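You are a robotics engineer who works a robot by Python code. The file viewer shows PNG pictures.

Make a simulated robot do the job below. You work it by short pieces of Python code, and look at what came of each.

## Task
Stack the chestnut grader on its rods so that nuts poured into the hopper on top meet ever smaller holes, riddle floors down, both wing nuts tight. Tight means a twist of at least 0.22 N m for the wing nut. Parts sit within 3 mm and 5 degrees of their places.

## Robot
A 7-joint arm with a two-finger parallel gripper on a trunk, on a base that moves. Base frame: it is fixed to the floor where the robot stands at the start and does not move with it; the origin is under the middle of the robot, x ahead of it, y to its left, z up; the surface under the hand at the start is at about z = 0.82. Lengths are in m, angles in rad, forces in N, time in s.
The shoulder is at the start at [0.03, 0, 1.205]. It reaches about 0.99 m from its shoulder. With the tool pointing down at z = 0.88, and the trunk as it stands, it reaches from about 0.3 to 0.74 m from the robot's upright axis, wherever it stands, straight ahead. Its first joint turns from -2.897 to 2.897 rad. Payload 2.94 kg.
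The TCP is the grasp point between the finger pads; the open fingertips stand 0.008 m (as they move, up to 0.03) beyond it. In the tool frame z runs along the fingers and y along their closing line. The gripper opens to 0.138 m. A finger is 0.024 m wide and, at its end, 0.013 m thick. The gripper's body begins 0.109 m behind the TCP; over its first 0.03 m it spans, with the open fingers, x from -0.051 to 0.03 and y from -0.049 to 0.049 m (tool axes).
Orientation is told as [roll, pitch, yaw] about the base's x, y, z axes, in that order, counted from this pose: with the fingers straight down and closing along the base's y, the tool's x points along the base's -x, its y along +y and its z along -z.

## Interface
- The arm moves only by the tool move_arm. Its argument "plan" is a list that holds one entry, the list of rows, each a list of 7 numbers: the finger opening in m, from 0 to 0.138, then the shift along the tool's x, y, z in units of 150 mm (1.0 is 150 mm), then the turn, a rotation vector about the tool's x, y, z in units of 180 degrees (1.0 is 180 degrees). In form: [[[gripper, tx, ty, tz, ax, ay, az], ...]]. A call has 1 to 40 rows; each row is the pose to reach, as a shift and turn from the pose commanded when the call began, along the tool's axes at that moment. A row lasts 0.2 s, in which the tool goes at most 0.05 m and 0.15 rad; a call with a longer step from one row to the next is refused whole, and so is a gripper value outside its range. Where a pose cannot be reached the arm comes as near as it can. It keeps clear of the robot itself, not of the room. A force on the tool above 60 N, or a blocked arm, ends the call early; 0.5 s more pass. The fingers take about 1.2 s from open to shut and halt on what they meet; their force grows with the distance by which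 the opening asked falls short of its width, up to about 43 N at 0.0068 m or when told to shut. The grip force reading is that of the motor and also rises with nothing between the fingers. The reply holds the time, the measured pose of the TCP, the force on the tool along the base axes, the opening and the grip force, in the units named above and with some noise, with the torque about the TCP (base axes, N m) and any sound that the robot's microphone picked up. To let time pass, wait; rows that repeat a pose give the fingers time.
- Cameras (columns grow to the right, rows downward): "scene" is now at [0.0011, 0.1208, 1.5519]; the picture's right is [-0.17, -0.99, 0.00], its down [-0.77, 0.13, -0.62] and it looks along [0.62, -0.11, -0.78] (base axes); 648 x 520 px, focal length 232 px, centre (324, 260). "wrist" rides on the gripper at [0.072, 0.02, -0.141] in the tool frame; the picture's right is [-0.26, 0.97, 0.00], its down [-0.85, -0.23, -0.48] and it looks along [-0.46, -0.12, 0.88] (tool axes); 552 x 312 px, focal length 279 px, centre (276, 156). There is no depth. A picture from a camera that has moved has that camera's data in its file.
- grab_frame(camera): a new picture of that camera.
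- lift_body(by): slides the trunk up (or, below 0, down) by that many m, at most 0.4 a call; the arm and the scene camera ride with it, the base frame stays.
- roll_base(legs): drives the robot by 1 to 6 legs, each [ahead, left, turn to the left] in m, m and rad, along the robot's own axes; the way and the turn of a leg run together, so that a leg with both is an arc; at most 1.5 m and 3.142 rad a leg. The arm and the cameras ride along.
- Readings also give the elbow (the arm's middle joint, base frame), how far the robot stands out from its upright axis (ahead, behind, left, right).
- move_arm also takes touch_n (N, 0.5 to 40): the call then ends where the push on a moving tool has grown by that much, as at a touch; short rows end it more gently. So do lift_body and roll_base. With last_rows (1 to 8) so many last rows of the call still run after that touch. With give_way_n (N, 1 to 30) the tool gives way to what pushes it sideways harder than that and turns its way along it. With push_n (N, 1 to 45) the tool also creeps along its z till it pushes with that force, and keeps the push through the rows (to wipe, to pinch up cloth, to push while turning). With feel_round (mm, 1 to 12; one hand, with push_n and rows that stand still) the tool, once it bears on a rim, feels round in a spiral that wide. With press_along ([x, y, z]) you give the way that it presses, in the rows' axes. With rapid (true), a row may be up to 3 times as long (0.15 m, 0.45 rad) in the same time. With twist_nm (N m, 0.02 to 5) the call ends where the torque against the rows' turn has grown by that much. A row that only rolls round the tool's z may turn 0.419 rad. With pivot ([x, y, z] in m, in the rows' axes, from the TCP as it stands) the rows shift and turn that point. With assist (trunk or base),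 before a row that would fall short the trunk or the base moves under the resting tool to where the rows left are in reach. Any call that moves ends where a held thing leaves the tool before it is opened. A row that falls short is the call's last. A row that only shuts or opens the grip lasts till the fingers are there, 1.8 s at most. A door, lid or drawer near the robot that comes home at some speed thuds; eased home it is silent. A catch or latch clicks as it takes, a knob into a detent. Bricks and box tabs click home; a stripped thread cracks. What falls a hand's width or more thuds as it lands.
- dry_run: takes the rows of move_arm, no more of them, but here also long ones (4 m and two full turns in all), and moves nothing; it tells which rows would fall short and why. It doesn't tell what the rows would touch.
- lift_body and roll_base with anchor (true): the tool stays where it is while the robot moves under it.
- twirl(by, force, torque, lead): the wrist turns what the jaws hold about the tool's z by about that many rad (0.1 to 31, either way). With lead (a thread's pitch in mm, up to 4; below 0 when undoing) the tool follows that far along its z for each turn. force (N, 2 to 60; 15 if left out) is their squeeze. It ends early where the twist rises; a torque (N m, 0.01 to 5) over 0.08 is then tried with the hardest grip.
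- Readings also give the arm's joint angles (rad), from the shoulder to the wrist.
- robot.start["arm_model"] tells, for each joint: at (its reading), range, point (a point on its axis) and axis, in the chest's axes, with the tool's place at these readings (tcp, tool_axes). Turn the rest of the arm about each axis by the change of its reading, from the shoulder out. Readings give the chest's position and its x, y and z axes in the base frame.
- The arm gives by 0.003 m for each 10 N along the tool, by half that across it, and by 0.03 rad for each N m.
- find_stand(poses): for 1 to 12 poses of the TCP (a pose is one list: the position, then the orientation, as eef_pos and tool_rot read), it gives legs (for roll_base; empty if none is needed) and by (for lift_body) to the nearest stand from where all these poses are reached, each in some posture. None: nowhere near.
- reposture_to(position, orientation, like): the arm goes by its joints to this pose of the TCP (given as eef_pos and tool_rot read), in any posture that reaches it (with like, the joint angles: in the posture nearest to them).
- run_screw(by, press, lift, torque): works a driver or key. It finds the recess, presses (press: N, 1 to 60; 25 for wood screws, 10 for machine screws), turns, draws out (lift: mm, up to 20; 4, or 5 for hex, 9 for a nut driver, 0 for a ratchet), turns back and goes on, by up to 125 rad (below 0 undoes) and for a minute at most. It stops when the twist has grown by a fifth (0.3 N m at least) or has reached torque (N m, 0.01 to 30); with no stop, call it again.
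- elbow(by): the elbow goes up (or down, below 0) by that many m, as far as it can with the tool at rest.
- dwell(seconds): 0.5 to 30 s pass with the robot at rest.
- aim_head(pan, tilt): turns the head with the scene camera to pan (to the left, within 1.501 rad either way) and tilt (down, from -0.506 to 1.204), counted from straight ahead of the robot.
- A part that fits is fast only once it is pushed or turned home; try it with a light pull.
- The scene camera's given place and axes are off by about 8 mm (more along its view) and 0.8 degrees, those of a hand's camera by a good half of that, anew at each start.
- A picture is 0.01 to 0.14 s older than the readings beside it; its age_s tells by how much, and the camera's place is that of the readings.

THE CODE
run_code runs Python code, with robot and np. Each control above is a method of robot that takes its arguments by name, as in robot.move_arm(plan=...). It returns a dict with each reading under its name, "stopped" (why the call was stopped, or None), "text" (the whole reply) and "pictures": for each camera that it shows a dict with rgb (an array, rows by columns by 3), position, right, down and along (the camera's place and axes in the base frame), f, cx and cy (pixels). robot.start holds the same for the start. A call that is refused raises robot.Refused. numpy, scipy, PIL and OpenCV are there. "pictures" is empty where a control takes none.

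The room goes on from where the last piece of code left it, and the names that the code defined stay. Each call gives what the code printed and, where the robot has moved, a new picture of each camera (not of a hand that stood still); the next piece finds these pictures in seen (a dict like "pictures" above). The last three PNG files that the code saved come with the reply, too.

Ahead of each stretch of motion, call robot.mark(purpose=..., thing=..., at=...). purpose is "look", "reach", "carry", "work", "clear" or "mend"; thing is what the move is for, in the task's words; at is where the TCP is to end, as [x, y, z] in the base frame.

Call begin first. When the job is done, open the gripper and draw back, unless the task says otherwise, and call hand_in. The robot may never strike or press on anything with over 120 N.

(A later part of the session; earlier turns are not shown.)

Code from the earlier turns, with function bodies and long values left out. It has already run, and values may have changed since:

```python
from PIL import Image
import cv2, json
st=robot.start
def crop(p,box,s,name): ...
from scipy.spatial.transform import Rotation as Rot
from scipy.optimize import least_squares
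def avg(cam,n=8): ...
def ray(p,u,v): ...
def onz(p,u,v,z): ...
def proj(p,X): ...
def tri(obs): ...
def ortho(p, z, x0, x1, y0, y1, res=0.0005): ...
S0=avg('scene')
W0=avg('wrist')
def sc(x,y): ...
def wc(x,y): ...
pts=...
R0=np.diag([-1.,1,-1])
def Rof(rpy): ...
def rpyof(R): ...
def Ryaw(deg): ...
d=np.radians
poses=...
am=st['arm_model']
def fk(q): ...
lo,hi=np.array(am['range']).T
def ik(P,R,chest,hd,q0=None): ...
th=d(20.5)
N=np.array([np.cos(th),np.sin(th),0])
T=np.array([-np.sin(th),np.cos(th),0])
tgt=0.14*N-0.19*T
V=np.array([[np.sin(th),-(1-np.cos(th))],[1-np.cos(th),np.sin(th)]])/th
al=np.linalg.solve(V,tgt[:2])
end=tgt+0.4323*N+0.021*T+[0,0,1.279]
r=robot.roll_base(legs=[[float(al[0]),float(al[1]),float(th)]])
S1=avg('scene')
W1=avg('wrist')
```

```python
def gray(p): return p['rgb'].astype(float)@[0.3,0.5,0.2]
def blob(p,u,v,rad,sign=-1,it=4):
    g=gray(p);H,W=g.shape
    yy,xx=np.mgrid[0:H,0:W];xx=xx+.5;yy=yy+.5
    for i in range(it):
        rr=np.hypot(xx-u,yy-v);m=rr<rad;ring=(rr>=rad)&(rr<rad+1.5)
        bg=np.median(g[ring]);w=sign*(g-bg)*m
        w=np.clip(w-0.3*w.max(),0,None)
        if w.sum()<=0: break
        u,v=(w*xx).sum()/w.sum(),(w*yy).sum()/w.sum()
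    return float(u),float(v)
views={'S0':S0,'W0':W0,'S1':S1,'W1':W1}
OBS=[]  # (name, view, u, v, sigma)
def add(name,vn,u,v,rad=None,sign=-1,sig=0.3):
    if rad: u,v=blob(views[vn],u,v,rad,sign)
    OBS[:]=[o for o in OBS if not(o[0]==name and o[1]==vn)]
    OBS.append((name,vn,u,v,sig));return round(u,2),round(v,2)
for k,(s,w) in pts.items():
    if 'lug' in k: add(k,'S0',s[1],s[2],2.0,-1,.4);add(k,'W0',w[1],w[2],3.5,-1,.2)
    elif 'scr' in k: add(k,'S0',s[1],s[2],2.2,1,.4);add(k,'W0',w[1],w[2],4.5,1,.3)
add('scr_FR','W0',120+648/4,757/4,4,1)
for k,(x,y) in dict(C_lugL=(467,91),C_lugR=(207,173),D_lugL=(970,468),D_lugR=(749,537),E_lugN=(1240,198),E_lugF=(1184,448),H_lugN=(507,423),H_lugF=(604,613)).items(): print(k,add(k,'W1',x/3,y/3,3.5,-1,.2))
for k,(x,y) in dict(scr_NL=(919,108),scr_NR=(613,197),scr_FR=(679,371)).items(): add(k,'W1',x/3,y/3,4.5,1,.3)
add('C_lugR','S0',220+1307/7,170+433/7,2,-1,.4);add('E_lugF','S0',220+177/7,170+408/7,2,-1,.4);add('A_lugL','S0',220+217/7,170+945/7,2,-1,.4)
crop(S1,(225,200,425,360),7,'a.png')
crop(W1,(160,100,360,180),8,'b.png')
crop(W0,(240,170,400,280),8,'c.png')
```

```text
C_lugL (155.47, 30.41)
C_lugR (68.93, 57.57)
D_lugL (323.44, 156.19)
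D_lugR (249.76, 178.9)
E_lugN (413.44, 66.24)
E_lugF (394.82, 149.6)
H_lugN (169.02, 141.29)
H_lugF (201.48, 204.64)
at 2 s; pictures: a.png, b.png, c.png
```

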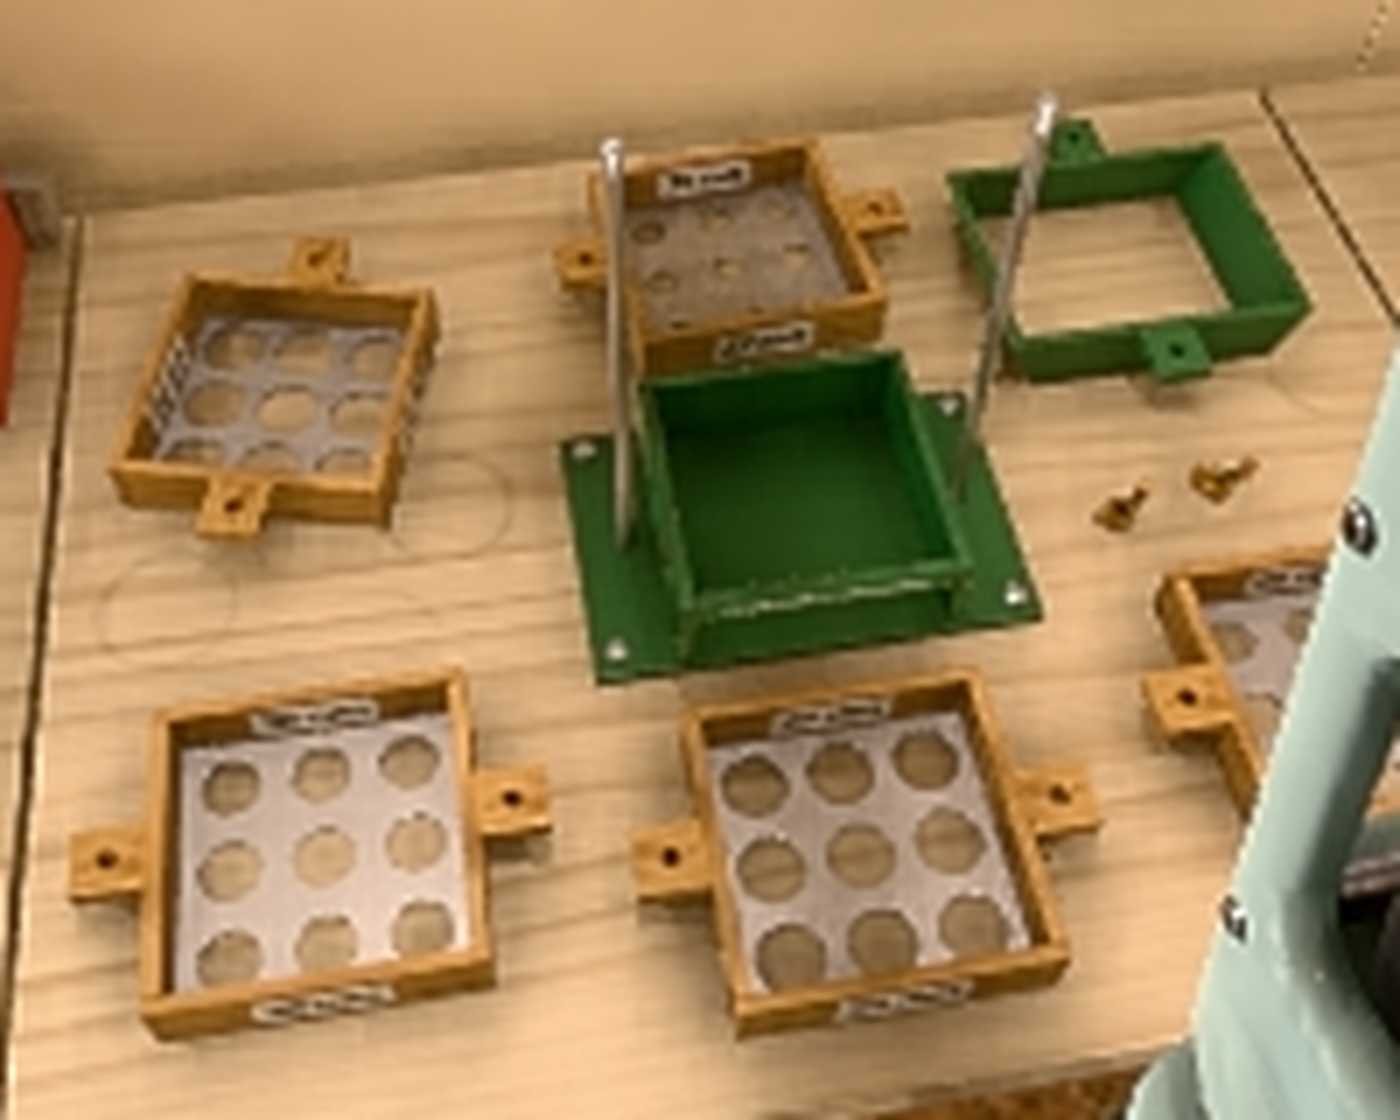

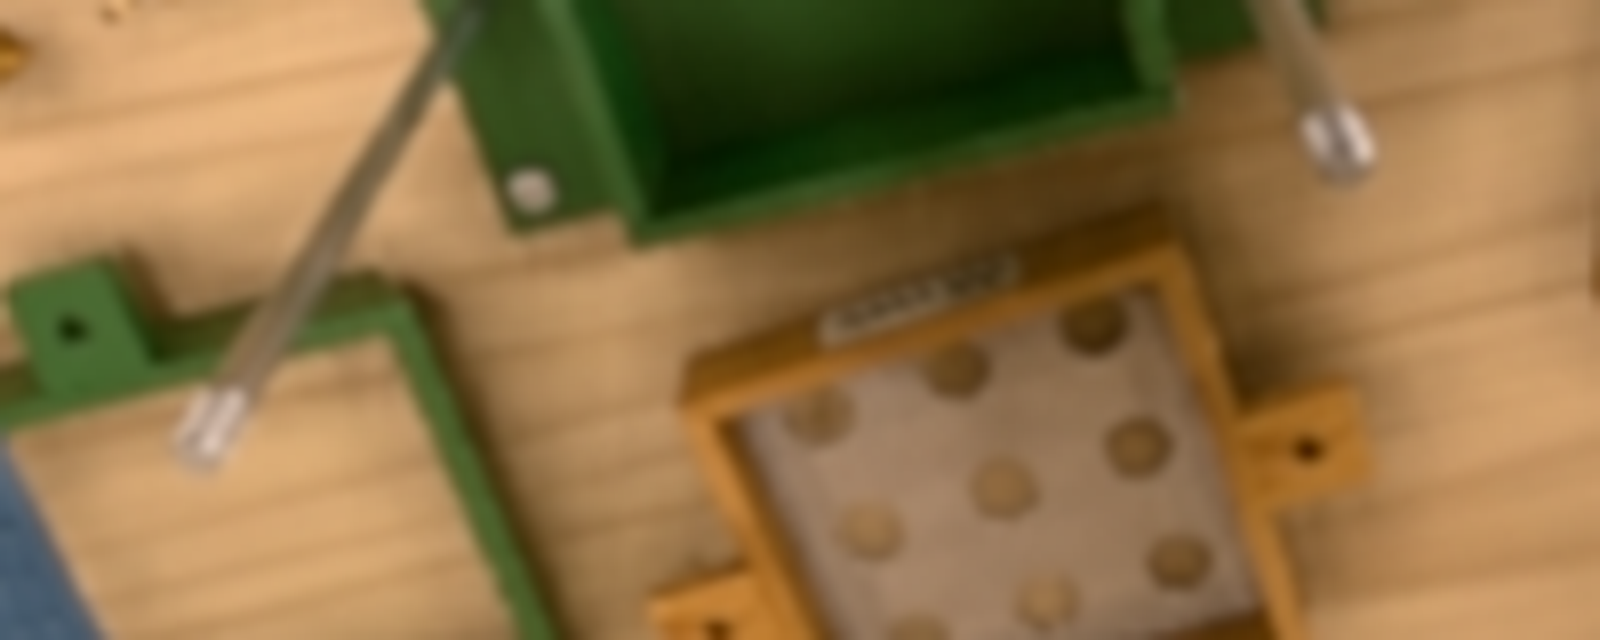

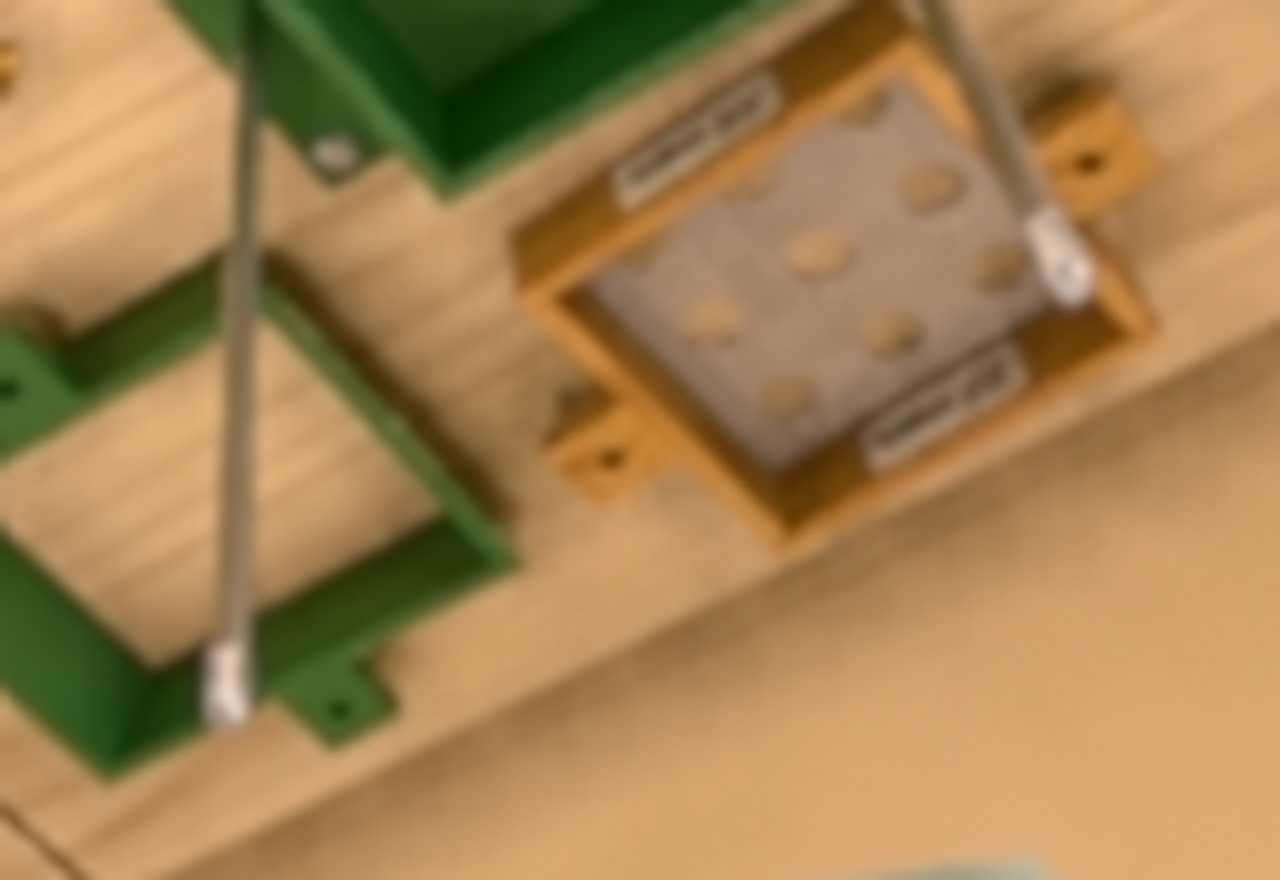

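```python
for k,(x,y) in dict(A_lugL=(107,860),A_lugR=(513,798),B_lugL=(671,857),B_lugR=(1060,795),C_lugL=(1187,697),D_lugL=(585,260),D_lugR=(877,208),E_lugN=(234,505),E_lugF=(318,259),H_lugN=(1177,350),H_lugF=(1076,138)).items(): add(k,'S1',225+x/7,200+y/7,2.0,-1,.4)
for k,(x,y) in dict(scr_NL=(616,650),scr_NR=(1016,594),scr_FR=(949,404),scr_FL=(584,449)).items(): add(k,'S1',225+x/7,200+y/7,2.2,1,.4)
add('rodL','W1',160+1347/8,100+156/8,sig=.6);add('rodR','W1',160+200/8,100+445/8,sig=.6)
add('rodL','W0',240+1072/8,170+285/8,sig=.6);add('rodR','W0',240+226/8,170+708/8,sig=.6)
add('rodL','S1',225+611/7,200+147/7,sig=.6);add('rodR','S1',225+1047/7,200+101/7,sig=.6)
add('rodL','S0',220+519/7,170+160/7,sig=.6);add('rodR','S0',220+855/7,170+58/7,sig=.6)
def camR(p):
    M=np.stack([p['right'],p['down'],p['along']],1);U,_,Vt=np.linalg.svd(M);return U@Vt
def corr(p,c,e=None):
    # c: mounting error in camera axes (t, rotvec); e: per-view error
    M=camR(p);q=dict(p);c=np.array(c)+(0 if e is None else e)
    q['position']=p['position']+M@c[:3];M=M@Rot.from_rotvec(c[3:]).as_matrix()
    q['right'],q['down'],q['along']=M.T;return q
CAL={'W':np.zeros(6),'S':np.zeros(6)};PT={};VE={}
def BA(verbose=True,extra=None):
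    names=sorted({o[0] for o in OBS if sum(x[0]==o[0] for x in OBS)>=2});vs=sorted({o[1] for o in OBS})
    ob=[o for o in OBS if o[0] in names]
    X0=[PT[n] if n in PT else tri([(views[o[1]],o[2],o[3]) for o in ob if o[0]==n])[0] for n in names]
    x0=np.r_[CAL['W'],CAL['S'],np.zeros(6*len(vs)),np.ravel(X0)]
    def un(x):
        cal={'W':x[:6],'S':x[6:12]};ve={v:x[12+6*i:18+6*i] for i,v in enumerate(vs)}
        return cal,ve,dict(zip(names,x[12+6*len(vs):].reshape(-1,3)))
    def f(x):
        cal,ve,P=un(x);cams={v:corr(views[v],cal[v[0]],ve[v]) for v in vs}
        r=[(proj(cams[o[1]],P[o[0]])-o[2:4])/o[4] for o in ob]
        r=[np.concatenate(r),cal['W']/np.r_[.003,.003,.005,[.006]*3],cal['S']/np.r_[.006,.006,.01,[.011]*3]]
        for v in vs: r.append(ve[v]/np.r_[[.0002]*3,[.0006]*3])
        zs=[P[n][2] for n in names if 'lug' in n and n[0] in 'ABCDE'];r.append((np.array(zs)-np.mean(zs))/.0002)
        zs=[P[n][2] for n in names if n.startswith('scr')];r.append((np.array(zs)-np.mean(zs))/.0002)
        L=[np.linalg.norm(P[a]-P[b]) for a,b in[('A_lugL','A_lugR'),('B_lugL','B_lugR'),('C_lugL','C_lugR'),('D_lugL','D_lugR'),('E_lugN','E_lugF'),('H_lugN','H_lugF')]]+[np.linalg.norm((P['rodL']-P['rodR'])[:2])]
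        r.append((np.array(L)-np.mean(L))/.0003);r.append([(P['H_lugN'][2]-P['H_lugF'][2])/.0002])
        if extra: r.append(extra(P))
        return np.concatenate(r)
    s=least_squares(f,x0,x_scale=0.001,loss='soft_l1',f_scale=2.0)
    cal,ve,P=un(s.x);CAL.update(cal);PT.update(P);VE.update(ve)
    cov=np.linalg.inv(s.jac.T@s.jac);sd=np.sqrt(np.diag(cov))
    if verbose:
        print('cost',s.cost,len(s.fun));print('W',(cal['W']*1000).round(1),(sd[:6]*1000).round(1));print('S',(cal['S']*1000).round(1))
        for i,n in enumerate(names): print(n,P[n].round(4),(sd[12+6*len(vs)+3*i:][:3]*1000).round(1))
        print('spacing',np.linalg.norm((P['rodL']-P['rodR'])[:2]))
        for o,e in zip(ob,s.fun[:2*len(ob)].reshape(-1,2)):
            if np.abs(e).max()>2.5: print('  res',o[:2],(e*o[4]).round(2))
def C(vn): return corr(views[vn],CAL[vn[0]],VE.get(vn))
BA()
```

```text
cost 40.179927943946026 182
W [ 0.3  2.3  2.4  4.7 -1.4  1.3] [2.7 2.5 4.1 2.6 2.9 4.3]
S [-3.   4.5 -5.8  1.4  4.9 -8. ]
A_lugL [0.3982 0.299  0.8476] [1.9 1.7 6. ]
A_lugR [0.4642 0.126  0.8476] [1.9 2.4 6. ]
B_lugL [0.4505 0.0473 0.8476] [2.2 2.9 6. ]
B_lugR [ 0.5165 -0.1258  0.8476] [2.9 4.1 6. ]
C_lugL [ 0.5818 -0.1855  0.8475] [3.3 4.6 6. ]
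C_lugR [ 0.6475 -0.3585  0.8476] [4.1 5.9 6. ]
D_lugL [0.8143 0.1747 0.8476] [3.3 2.7 6. ]
D_lugR [0.8937 0.0075 0.8476] [4.3 3.7 6. ]
E_lugF [0.7817 0.3342 0.8476] [2.9 2.2 6. ]
E_lugN [0.5975 0.3158 0.8476] [1.8 1.8 6. ]
H_lugF [ 0.9813 -0.1099  0.8508] [5.2 4.6 6.4]
H_lugN [ 0.8091 -0.1776  0.8508] [4.3 4.8 6.4]
rodL [0.6316 0.1081 1.1091] [2.6 2.5 5.1]
rodR [ 0.6994 -0.0641  1.1037] [3.3 3.6 5. ]
scr_FL [0.6933 0.1494 0.8241] [2.9 2.6 6.2]
scr_FR [ 0.7659 -0.0556  0.8241] [3.7 3.9 6.2]
scr_NL [0.5652 0.0995 0.8241] [2.3 2.6 6.2]
scr_NR [ 0.6423 -0.1026  0.8241] [3.2 4.  6.2]
spacing 0.18512358479690647
  res ('scr_FL', 'S0') [0.26 2.12]
  res ('scr_NR', 'W0') [ 1.45 -0.94]
  res ('scr_FR', 'W0') [ 0.88 -0.79]
at 2 s; pictures: none, as the robot has not moved
```

```python
from scipy.spatial.transform import Slerp
LAST={}
def state(n=6):
    rs=[robot.grab_frame(camera='wrist') for i in range(n)]
    return rs
g=robot.grab_frame(camera='wrist');print(g.keys())
for i in range(5):
    g=robot.grab_frame(camera='wrist');print({k:g.get(k) for k in('eef_pos','tool_rot','contact_force')},g['pictures']['wrist']['position'],g['pictures']['wrist']['along'])
Pc=np.array(r['eef_pos']);Rc=Rof(r['tool_rot'])
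camT=Rc.T@(W1['position']-Pc);camM=Rc.T@camR(W1);print(camT,camM.T)
Pc0=np.array(st['eef_pos']);Rc0=Rof(st['tool_rot']);print(Rc0.T@(W0['position']-Pc0),(Rc0.T@camR(W0)).T)
def wcam(P,R):
    M=R@camM;return corr(dict(position=np.array(P)+R@camT,right=M[:,0],down=M[:,1],along=M[:,2],f=279.,cx=276.,cy=156.),CAL['W'])
for P,y in[([0.66,0.04,1.22],50),([0.68,0.03,1.20],60),([0.68,0.0,1.19],65),([0.70,0.0,1.19],75),([0.76,0.04,1.12],100),([0.79,0.06,1.0],115),([0.79,0.06,0.93],115)]:
    c=wcam(P,Ryaw(y));print(P,y,[ (k,proj(c,PT[k]).round().tolist()) for k in('rodL','rodR','D_lugL','D_lugR')])
```

```text
dict_keys(['stopped', 'text', 'taken', 'pictures'])
{'eef_pos': None, 'tool_rot': None, 'contact_force': None} [0.5186 0.0343 1.4195] [ 0.4723  0.0482 -0.8801]
{'eef_pos': None, 'tool_rot': None, 'contact_force': None} [0.5186 0.0343 1.4195] [ 0.4723  0.0482 -0.8801]
{'eef_pos': None, 'tool_rot': None, 'contact_force': None} [0.5186 0.0343 1.4195] [ 0.4723  0.0482 -0.8801]
{'eef_pos': None, 'tool_rot': None, 'contact_force': None} [0.5186 0.0343 1.4195] [ 0.4723  0.0482 -0.8801]
{'eef_pos': None, 'tool_rot': None, 'contact_force': None} [0.5186 0.0343 1.4195] [ 0.4723  0.0482 -0.8801]
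[ 0.07300637  0.01970755 -0.14082706] [[-0.26193878  0.96508377 -0.0011792 ]
 [-0.84879167 -0.23095643 -0.47561731]
 [-0.45928289 -0.12358172  0.87965151]]
[ 0.07457836  0.02167459 -0.1409    ] [[-0.26367831  0.96460994  0.00119099]
 [-0.84882308 -0.23144083 -0.4753257 ]
 [-0.45822825 -0.12634402  0.87980911]]
[0.66, 0.04, 1.22] 50 [('rodL', [352.0, 113.0]), ('rodR', [154.0, 65.0]), ('D_lugL', [287.0, 157.0]), ('D_lugR', [197.0, 144.0])]
[0.68, 0.03, 1.2] 60 [('rodL', [377.0, 126.0]), ('rodR', [172.0, 36.0]), ('D_lugL', [280.0, 159.0]), ('D_lugR', [189.0, 131.0])]
[0.68, 0.0, 1.19] 65 [('rodL', [394.0, 162.0]), ('rodR', [203.0, 60.0]), ('D_lugL', [281.0, 171.0]), ('D_lugR', [192.0, 137.0])]
[0.7, 0.0, 1.19] 75 [('rodL', [399.0, 169.0]), ('rodR', [233.0, 32.0]), ('D_lugL', [271.0, 166.0]), ('D_lugR', [186.0, 117.0])]
[0.76, 0.04, 1.12] 100 [('rodL', [469.0, 217.0]), ('rodR', [393.0, -90.0]), ('D_lugL', [251.0, 151.0]), ('D_lugR', [178.0, 50.0])]
[0.79, 0.06, 1.0] 115 [('rodL', [705.0, 489.0]), ('rodR', [2256.0, -699.0]), ('D_lugL', [241.0, 174.0]), ('D_lugR', [175.0, 11.0])]
[0.79, 0.06, 0.93] 115 [('rodL', [1472.0, 1352.0]), ('rodR', [-389.0, 244.0]), ('D_lugL', [233.0, 211.0]), ('D_lugR', [144.0, 12.0])]
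at 2 s; pictures: none, as the robot has not moved
```

```python
print(g['text'],g['taken'])
HIST=[(Pc0,Rc0,W0),(Pc,Rc,W1)]
cur={'P':Pc,'R':Rc,'g':0.138}
def path(wps,g1=None,vmax=0.042,wmax=0.14,blend=0.04,gspan=(0,1),ease=True,P0=None,R0_=None):
    """wps: list of (P,R); returns absolute samples [(g,P,R)] with rounded corners"""
    Ps=[cur['P'] if P0 is None else P0]+[np.array(w[0],float) for w in wps];Rs=[cur['R'] if R0_ is None else R0_]+[w[1] for w in wps]
    dense=[]
    for i in range(len(Ps)-1):
        L=np.linalg.norm(Ps[i+1]-Ps[i]);rv=Rot.from_matrix(Rs[i+1]@Rs[i].T).as_rotvec();n=max(2,int(max(L/0.001,np.linalg.norm(rv)/0.0033)))
        for s in np.arange(n)/n: dense.append(np.r_[Ps[i]+s*(Ps[i+1]-Ps[i]),Rot.from_matrix(Rot.from_rotvec(rv*s).as_matrix()@Rs[i]).as_quat()])
    dense.append(np.r_[Ps[-1],Rot.from_matrix(Rs[-1]).as_quat()]);D=np.array(dense)
    for i in range(1,len(D)):
        if D[i,3:]@D[i-1,3:]<0: D[i,3:]*=-1
    k=int(blend/0.001);E=D.copy()
    for i in range(len(D)):
        m=min(k,i,len(D)-1-i);E[i]=D[i-m:i+m+1].mean(0)
    Q=Rot.from_quat(E[:,3:]);ds=np.maximum(np.linalg.norm(np.diff(E[:,:3],axis=0),axis=1)/vmax,(Q[1:]*Q[:-1].inv()).magnitude()/wmax)
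    S=np.r_[0,np.cumsum(ds)]+np.arange(len(E))*1e-9;tot=S[-1]
    if ease and tot>1.0:
        n=int(np.ceil(tot+1.0));w=np.ones(n);w[0]=.55;w[-1]=.45
    else: n=max(1,int(np.ceil(tot)));w=np.ones(n)
    ss=np.cumsum(w)/w.sum()*tot;ss[-1]=tot;sl=Slerp(S,Q);g0=cur['g'];g1=g0 if g1 is None else g1
    out=[]
    for j,s in enumerate(ss):
        a=np.clip(((j+1)/n-gspan[0])/(gspan[1]-gspan[0]),0,1)
        out.append((g0+(g1-g0)*a,np.array([np.interp(s,S,E[:,c]) for c in range(3)]),sl(min(s,S[-1])).as_matrix()))
    return out
def rows(samples):
    return [[float(g)]+(cur['R'].T@(P-cur['P'])/0.15).tolist()+(Rot.from_matrix(cur['R'].T@R).as_rotvec()/np.pi).tolist() for g,P,R in samples]
camT=np.array([0.072,0.02,-0.141]);camM=(Rc0.T@camR(W0)+Rc.T@camR(W1))/2
U,_,Vt=np.linalg.svd(camM);camM=U@Vt
def sense(res):
    p=res['pictures'].get('wrist') or robot.grab_frame(camera='wrist')['pictures']['wrist']
    R=camR(p)@camM.T;P=p['position']-R@camT
    HIST.append((np.array(res['eef_pos']),Rof(res['tool_rot']),p));cur['P'],cur['R']=P,R
    print('t',res['time_s'],'stop',res['stopped'],'| P',P.round(4),'rpy',np.degrees(rpyof(R)).round(2),'| eef',res['eef_pos'],res['tool_rot'],'F',res['contact_force'],'T',res['ft_torque'],'w',res['gripper_width'],res['grasp_force'],'q',res['joint angles'],'chest',res['chest position'])
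    extra=[l for l in res['text'].split('\n') if l.split(':')[0] not in st]
    if extra: print(extra)
def run(samples,**kw):
    res=robot.move_arm(plan=[rows(samples)],**kw);cur['g']=samples[-1][0];sense(res);return res
def go(wps,g1=None,pk={},**kw): return run(path(wps,g1,**pk),**kw)
def dry(samples): print(robot.dry_run(plan=[rows(samples)])['text'])
cur['R']=camR(W1)@camM.T;cur['P']=W1['position']-cur['R']@camT
robot.mark(purpose='reach',thing='22 mm riddle',at=[0.792,0.061,0.86])
r=go([([0.675,0.025,1.205],Ryaw(58))],0.09)
views['W2']=avg('wrist');crop(views['W2'],(0,0,552,312),3,'a.png')
```

```text
taken 
t 4.0 stop None | P [0.6741 0.0251 1.2064] rpy [-5.000e-02 -3.100e-01  5.801e+01] | eef [0.6761, 0.025, 1.2052] [-0.001, -0.004, 1.013] F [0.2, 0.1, 0.0] T [0.01, 0.01, -0.01] w 0.0902 0.1 q [-0.234, 0.276, -0.353, 1.593, 0.099, 1.286, -0.78] chest [0.198, -0.1326, 1.2051]
["joints allow a turn about the tool's z of: [4.538, -2.269]"]
at 4 s; pictures: scene, wrist, a.png
```

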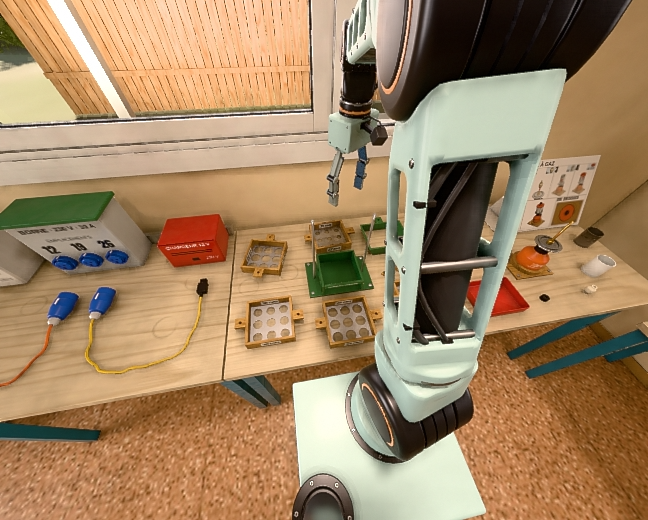

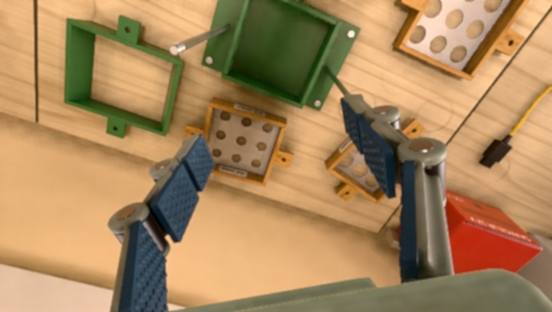

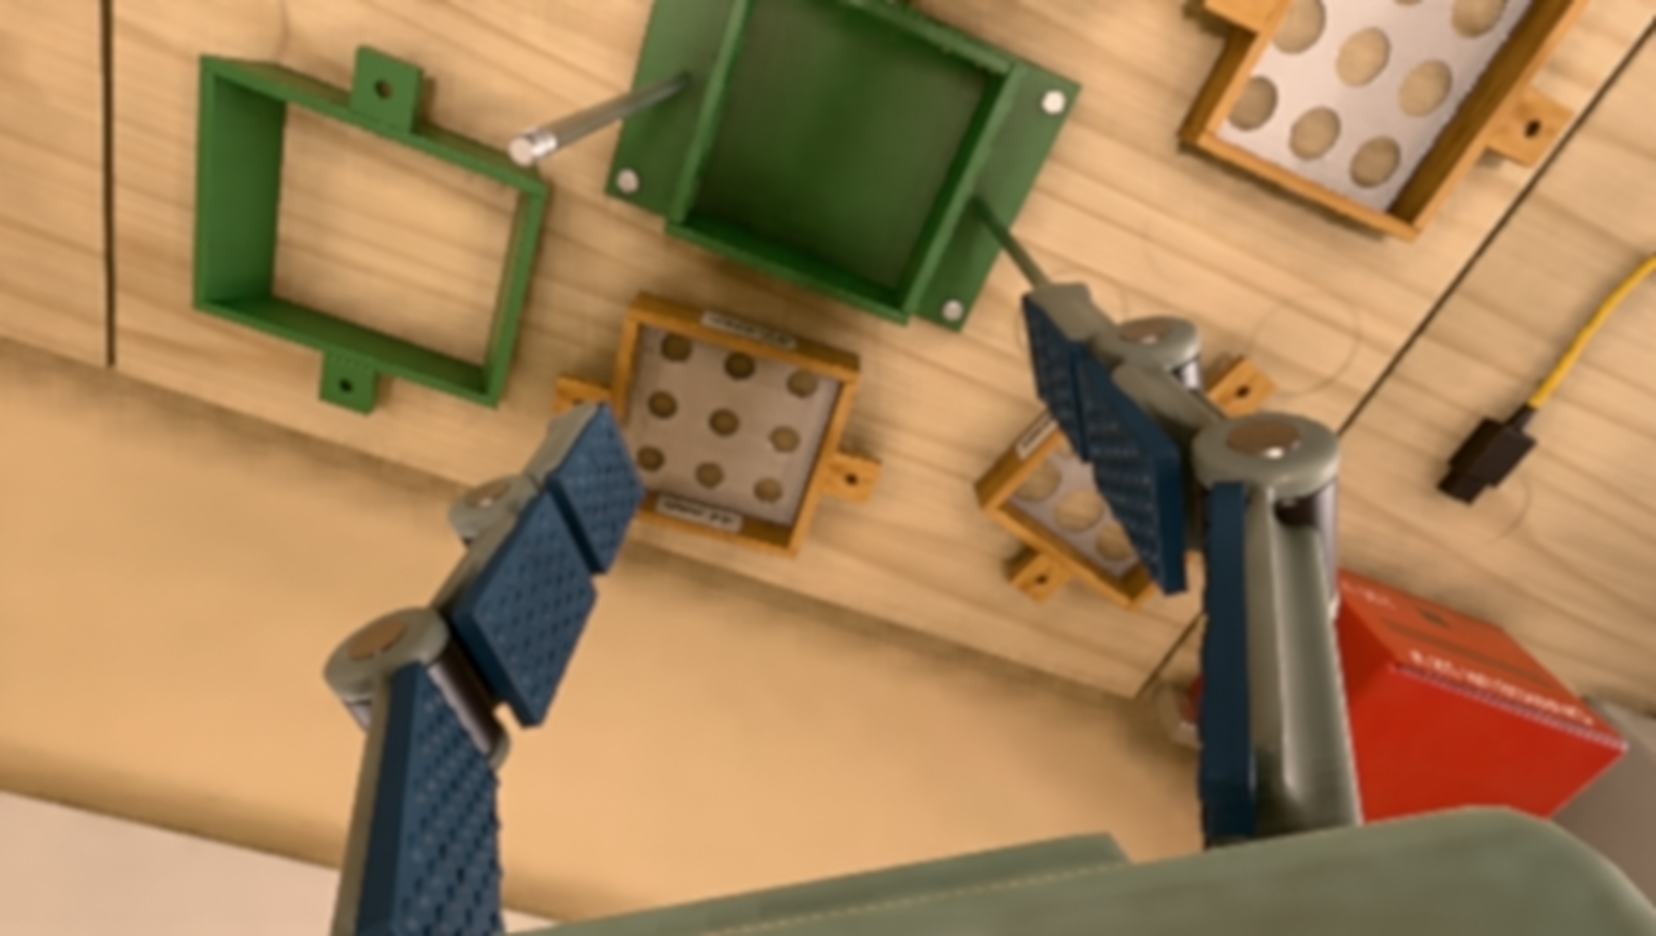

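```python
def auto(vn,names,rad=None,show=True):
    c=corr(views[vn],CAL[vn[0]])
    for n in names:
        u,v=proj(c,PT[n]);dist=(PT[n]-c['position'])@c['along'];s=c['f']/dist
        if n.startswith('scr'): o=add(n,vn,u,v,rad or max(3,0.009*s),1,.3)
        else: o=add(n,vn,u,v,rad or max(3,0.007*s),-1,.25)
        if show: print(n,np.round([u,v],1),o)
auto('W2',['H_lugF','D_lugL','E_lugN','E_lugF','A_lugL','scr_NL','scr_FL','scr_FR'])
crop(views['W2'],(160,15,240,70),14,'a.png')
r=go([([0.745,0.04,1.14],Ryaw(95))],0.035)
views['W3']=avg('wrist');crop(views['W3'],(0,0,552,312),3,'b.png')
```

```text
H_lugF [115.  127.8] (115.25, 128.66)
D_lugL [283.1 159. ] (283.79, 159.75)
E_lugN [413.1 130.2] (414.18, 130.66)
E_lugF [346.4 192.6] (347.14, 193.19)
A_lugL [509.   42.6] (510.96, 42.82)
scr_NL [350.6  33.2] (351.32, 34.04)
scr_FL [316.2 105.2] (317.76, 103.34)
scr_FR [207.9  59. ] (209.26, 60.22)
t 5.6 stop None | P [0.7468 0.0409 1.1389] rpy [ 0.35  0.1  95.06] | eef [0.7471, 0.0402, 1.1386] [0.007, 0.002, 1.658] F [-1.0, -0.4, 0.3] T [0.03, -0.01, 0.0] w 0.035 0.5 q [-0.082, 0.524, -0.215, 1.412, 0.113, 1.227, -1.436] chest [0.1979, -0.1326, 1.2051]
["joints allow a turn about the tool's z of: [5.061, -1.745]"]
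at 6 s; pictures: scene, wrist, a.png, b.png
```

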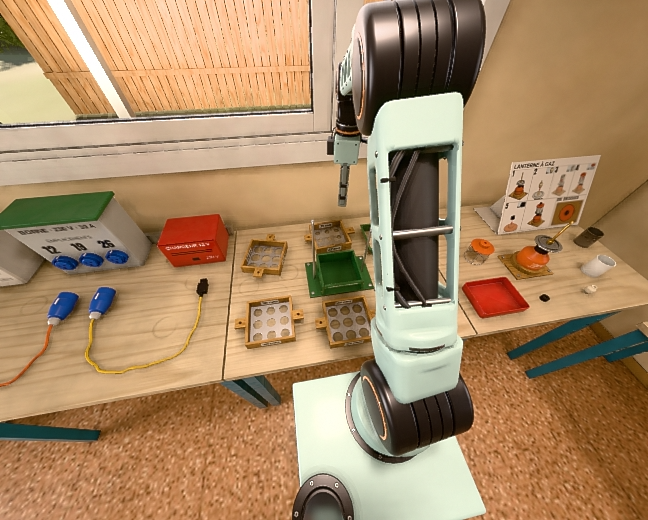

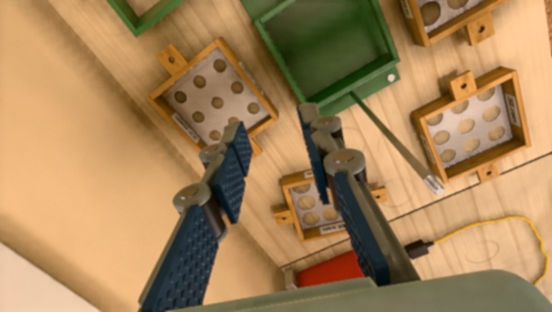

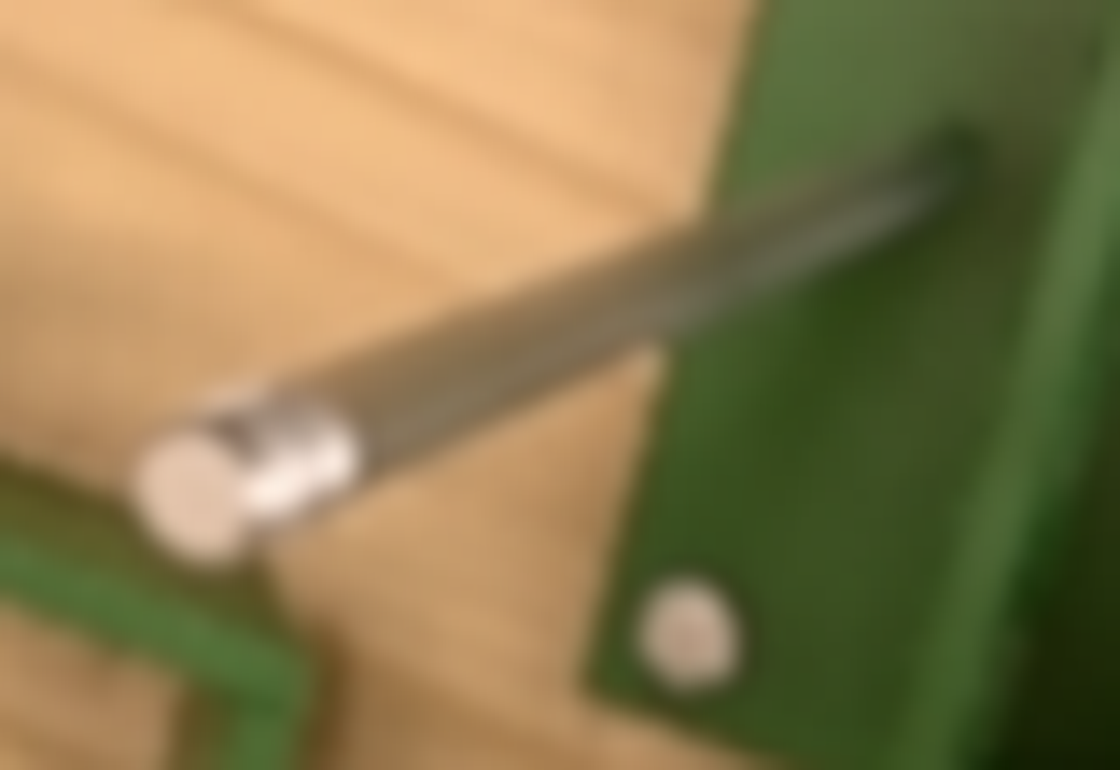

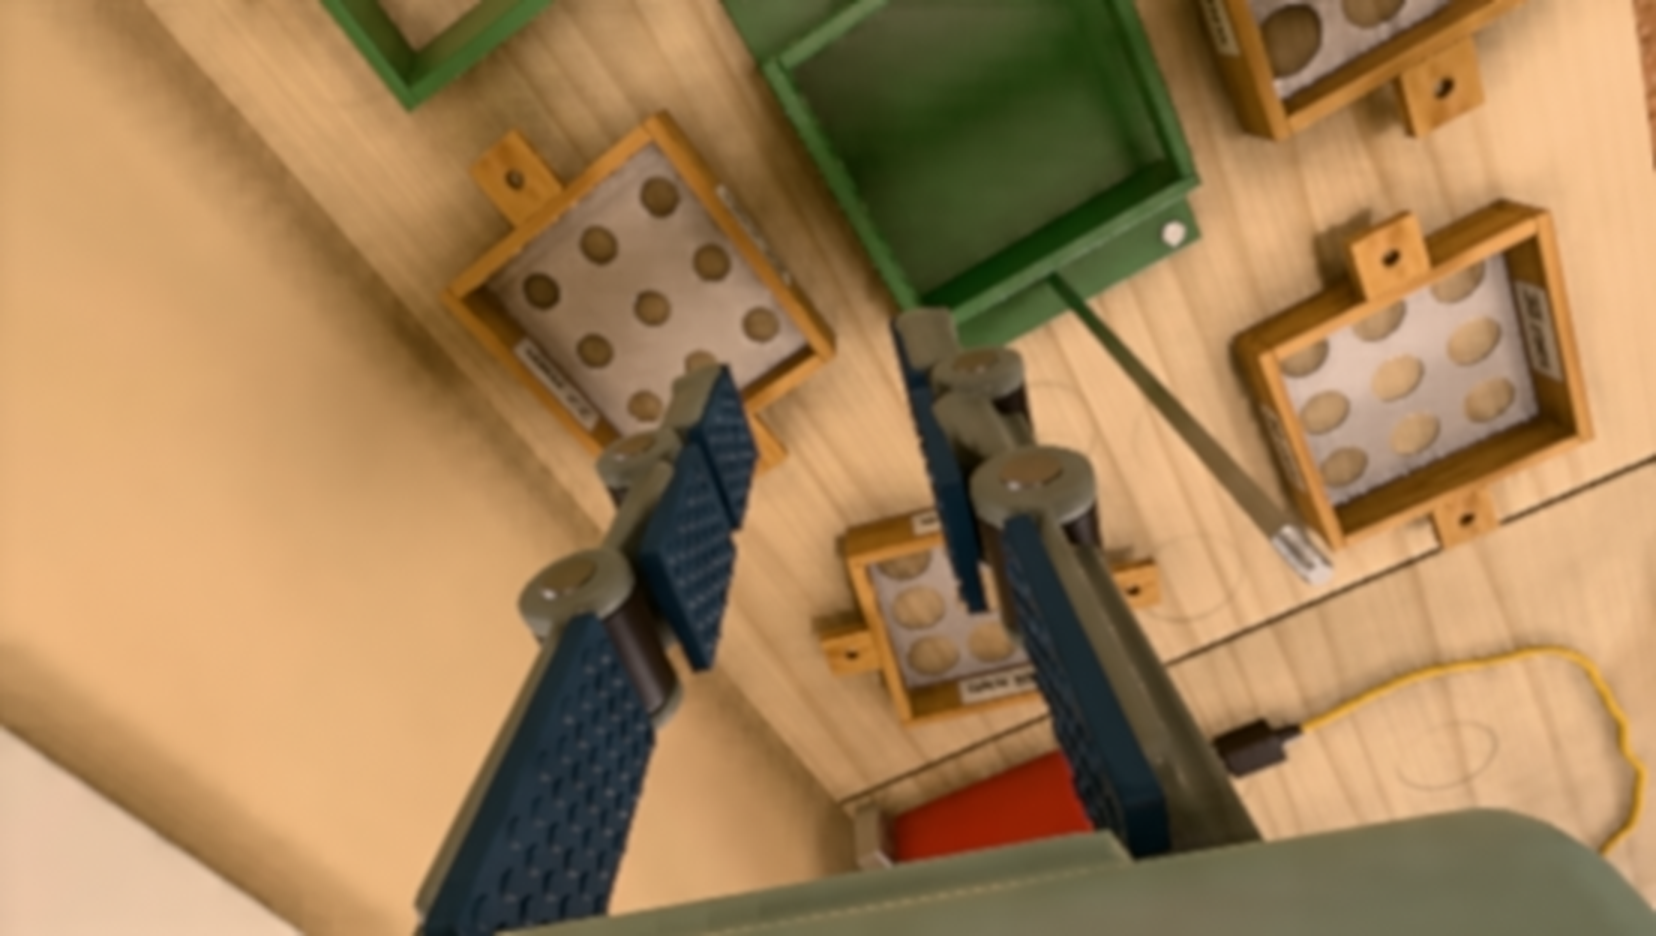

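```python
OBS[:]=[o for o in OBS if not(o[0].startswith('scr') and o[1] in('S0',))]
add('rodR','W2',160+194/14,15+495/14,sig=.25)
add('H_lugN','W2',383/3,89/3,sig=.35)
auto('W3',['A_lugR','A_lugL','E_lugN','E_lugF','scr_NL'])
def zoom(vn,cs,half=14,s=14,name='a.png',marks=None):
    p=views[vn] if isinstance(vn,str) else vn;ims=[]
    for (u,v) in cs:
        u0,v0=int(round(u))-half,int(round(v))-half
        im=np.array(Image.fromarray(p['rgb']).crop((u0,v0,u0+2*half,v0+2*half)).resize((2*half*s,2*half*s),Image.BICUBIC))
        for (a,b) in (marks if marks is not None else [(u,v)]):
            cv2.drawMarker(im,(int((a-u0)*s),int((b-v0)*s)),(255,0,255),cv2.MARKER_CROSS,9,1)
        cv2.putText(im,f'{u0},{v0} x{s}',(3,14),0,.45,(0,0,255),1);ims.append(im)
    Image.fromarray(np.hstack(ims)).save(name)
zoom('W3',[(438,189),(515/3,180/3),(1444/3,87/3),(1391/3,258/3)])
zoom('W1',[(160+1347/8,100+156/8),(160+200/8,100+445/8)],name='b.png')
zoom('W0',[(240+1072/8,170+285/8),(240+226/8,170+708/8)],name='c.png')
```

```text
A_lugR [464.5  84.5] (463.93, 86.19)
A_lugL [489.5 172.2] (489.1, 173.15)
E_lugN [378.3 195.9] (377.82, 197.09)
E_lugF [284.2 217.2] (283.93, 218.45)
scr_NL [392.6  76.1] (391.37, 77.9)
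at 6 s; pictures: a.png, b.png, c.png
```

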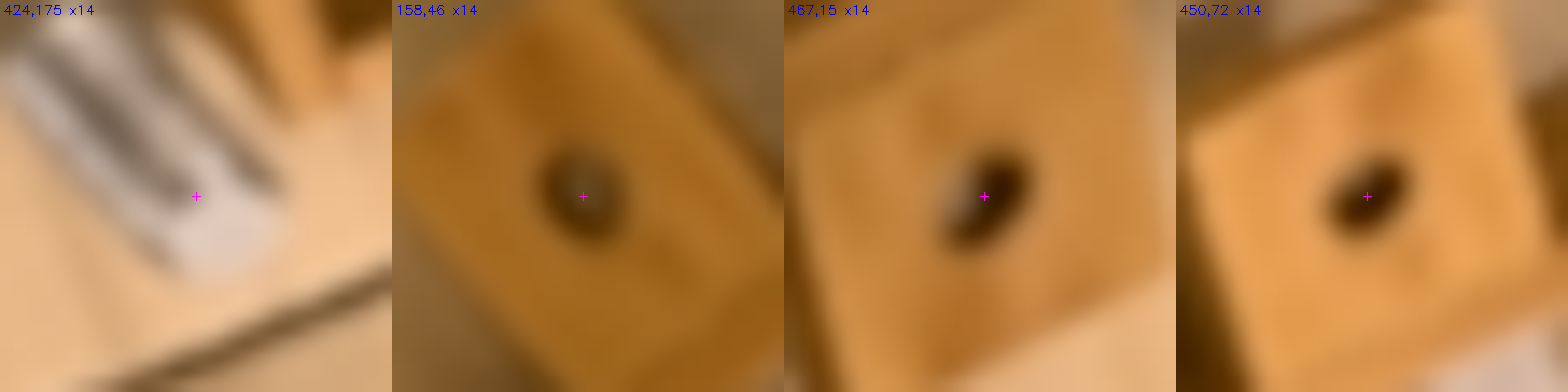

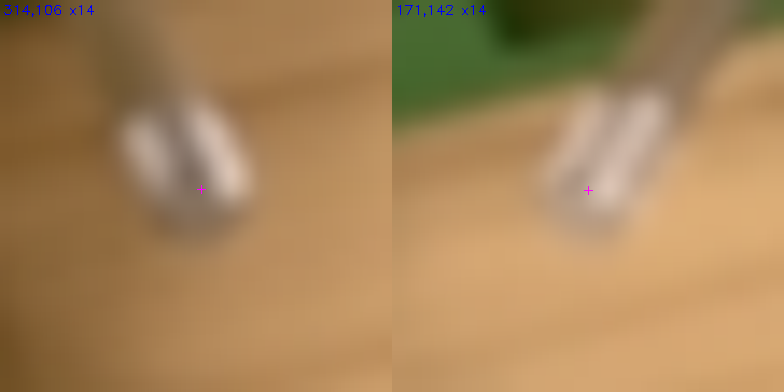

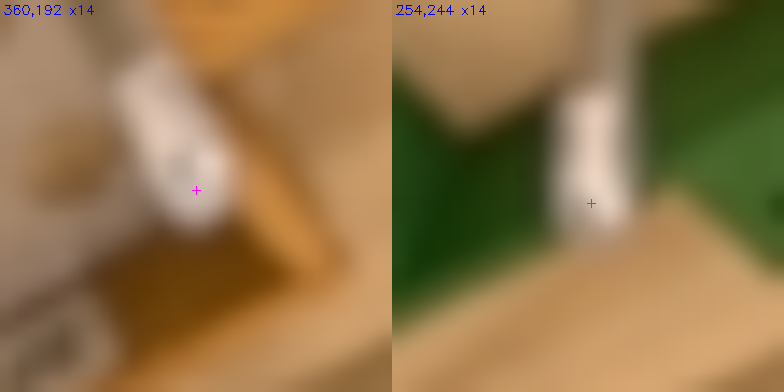

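```python
add('rodL','W3',424+224/14,175+238/14,sig=.4)
add('D_lugR','W3',158+190/14,46+194/14,sig=.3);add('B_lugL','W3',467+196/14,15+198/14,sig=.4)
add('rodL','W1',314+200/14,106+200/14,sig=.4);add('rodR','W1',171+194/14,142+198/14,sig=.4)
add('rodL','W0',360+199/14,192+198/14,sig=.4);add('rodR','W0',254+202/14,244+218/14,sig=.4)
BA()
```

```text
cost 52.34982801573564 224
W [ 3.2  2.   2.9  3.  -1.2 -1.8] [0.8 2.  3.6 1.2 1.8 2.9]
S [ -4.1   3.2  -3.2   2.4   3.2 -11.1]
A_lugL [0.398  0.299  0.8514] [0.9 0.9 4.2]
A_lugR [0.4645 0.1275 0.8514] [0.7 0.6 4.2]
B_lugL [0.4513 0.0493 0.8513] [0.8 0.8 4.2]
B_lugR [ 0.5174 -0.1225  0.8514] [1.1 1.1 4.2]
C_lugL [ 0.5826 -0.1814  0.8513] [1.3 1.2 4.2]
C_lugR [ 0.6485 -0.3532  0.8514] [1.9 1.7 4.2]
D_lugL [0.8124 0.1771 0.8514] [0.8 0.8 4.2]
D_lugR [0.892  0.0113 0.8514] [1.1 1.2 4.2]
E_lugF [0.7792 0.3354 0.8514] [0.9 0.9 4.2]
E_lugN [0.5963 0.3163 0.8514] [0.6 0.6 4.2]
H_lugF [ 0.9796 -0.1054  0.8549] [1.8 1.6 4.5]
H_lugN [ 0.8084 -0.173   0.8549] [1.6 1.4 4.5]
rodL [0.6326 0.1111 1.1097] [0.5 0.5 4. ]
rodR [ 0.6994 -0.0603  1.1066] [1.  0.9 4.2]
scr_FL [0.6888 0.15   0.8283] [0.9 0.9 4.4]
scr_FR [ 0.7648 -0.0508  0.8283] [1.1 1.1 4.4]
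scr_NL [0.5655 0.1017 0.8283] [0.6 0.6 4.4]
scr_NR [ 0.6426 -0.0991  0.8283] [1.2 1.3 4.4]
spacing 0.18400650155846093
  res ('scr_FL', 'W0') [-0.86 -0.95]
  res ('scr_NR', 'W0') [ 1.44 -0.81]
  res ('scr_FR', 'W0') [ 1.3 -0.9]
at 6 s; pictures: none, as the robot has not moved
```

```python
def frame(k):
    a,b=(PT[k+'_lugL'],PT[k+'_lugR']) if k+'_lugL' in PT else (PT[k+'_lugF'],PT[k+'_lugN'])
    c=(a+b)/2;t=(a-b);t[2]=0;t/=np.linalg.norm(t);n=np.array([t[1],-t[0],0]);return c,n,t
def lortho(p,c,n,t,z,half=0.115,res=0.0004,grid=0.01):
    a=np.arange(half,-half,-res)-res/2;A,B=np.meshgrid(a,a,indexing='ij')
    X=np.array([c[0],c[1],z])+A[...,None]*n+B[...,None]*t;uv=proj(p,X).astype(np.float32)
    im=cv2.remap(p['rgb'],uv[...,0]-.5,uv[...,1]-.5,cv2.INTER_CUBIC)
    if grid:
        for gx in np.arange(-int(half/grid),int(half/grid)+1):
            for gy in np.arange(-int(half/grid),int(half/grid)+1):
                cv2.circle(im,(int((half+gx*grid)/res),int((half+gy*grid)/res)),2 if gx==0 or gy==0 else 1,(0,0,255),-1)
    return im
c,n,t=frame('D')
Image.fromarray(np.vstack([np.hstack([lortho(C(v),c,n,t,z) for v in('W1','W2','W3')]) for z in(c[2],0.82)])).save('a.png')
ims=[lortho(C(v),*frame(k),0.82,half=.08,res=.0004) for k,v in(('D','W3'),('C','W1'),('A','W0'),('B','W0'),('E','W3'),('E','W1'))]
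Image.fromarray(np.vstack([np.hstack(ims[:3]),np.hstack(ims[3:])])).save('b.png')
```

```text
at 6 s; pictures: a.png, b.png
```

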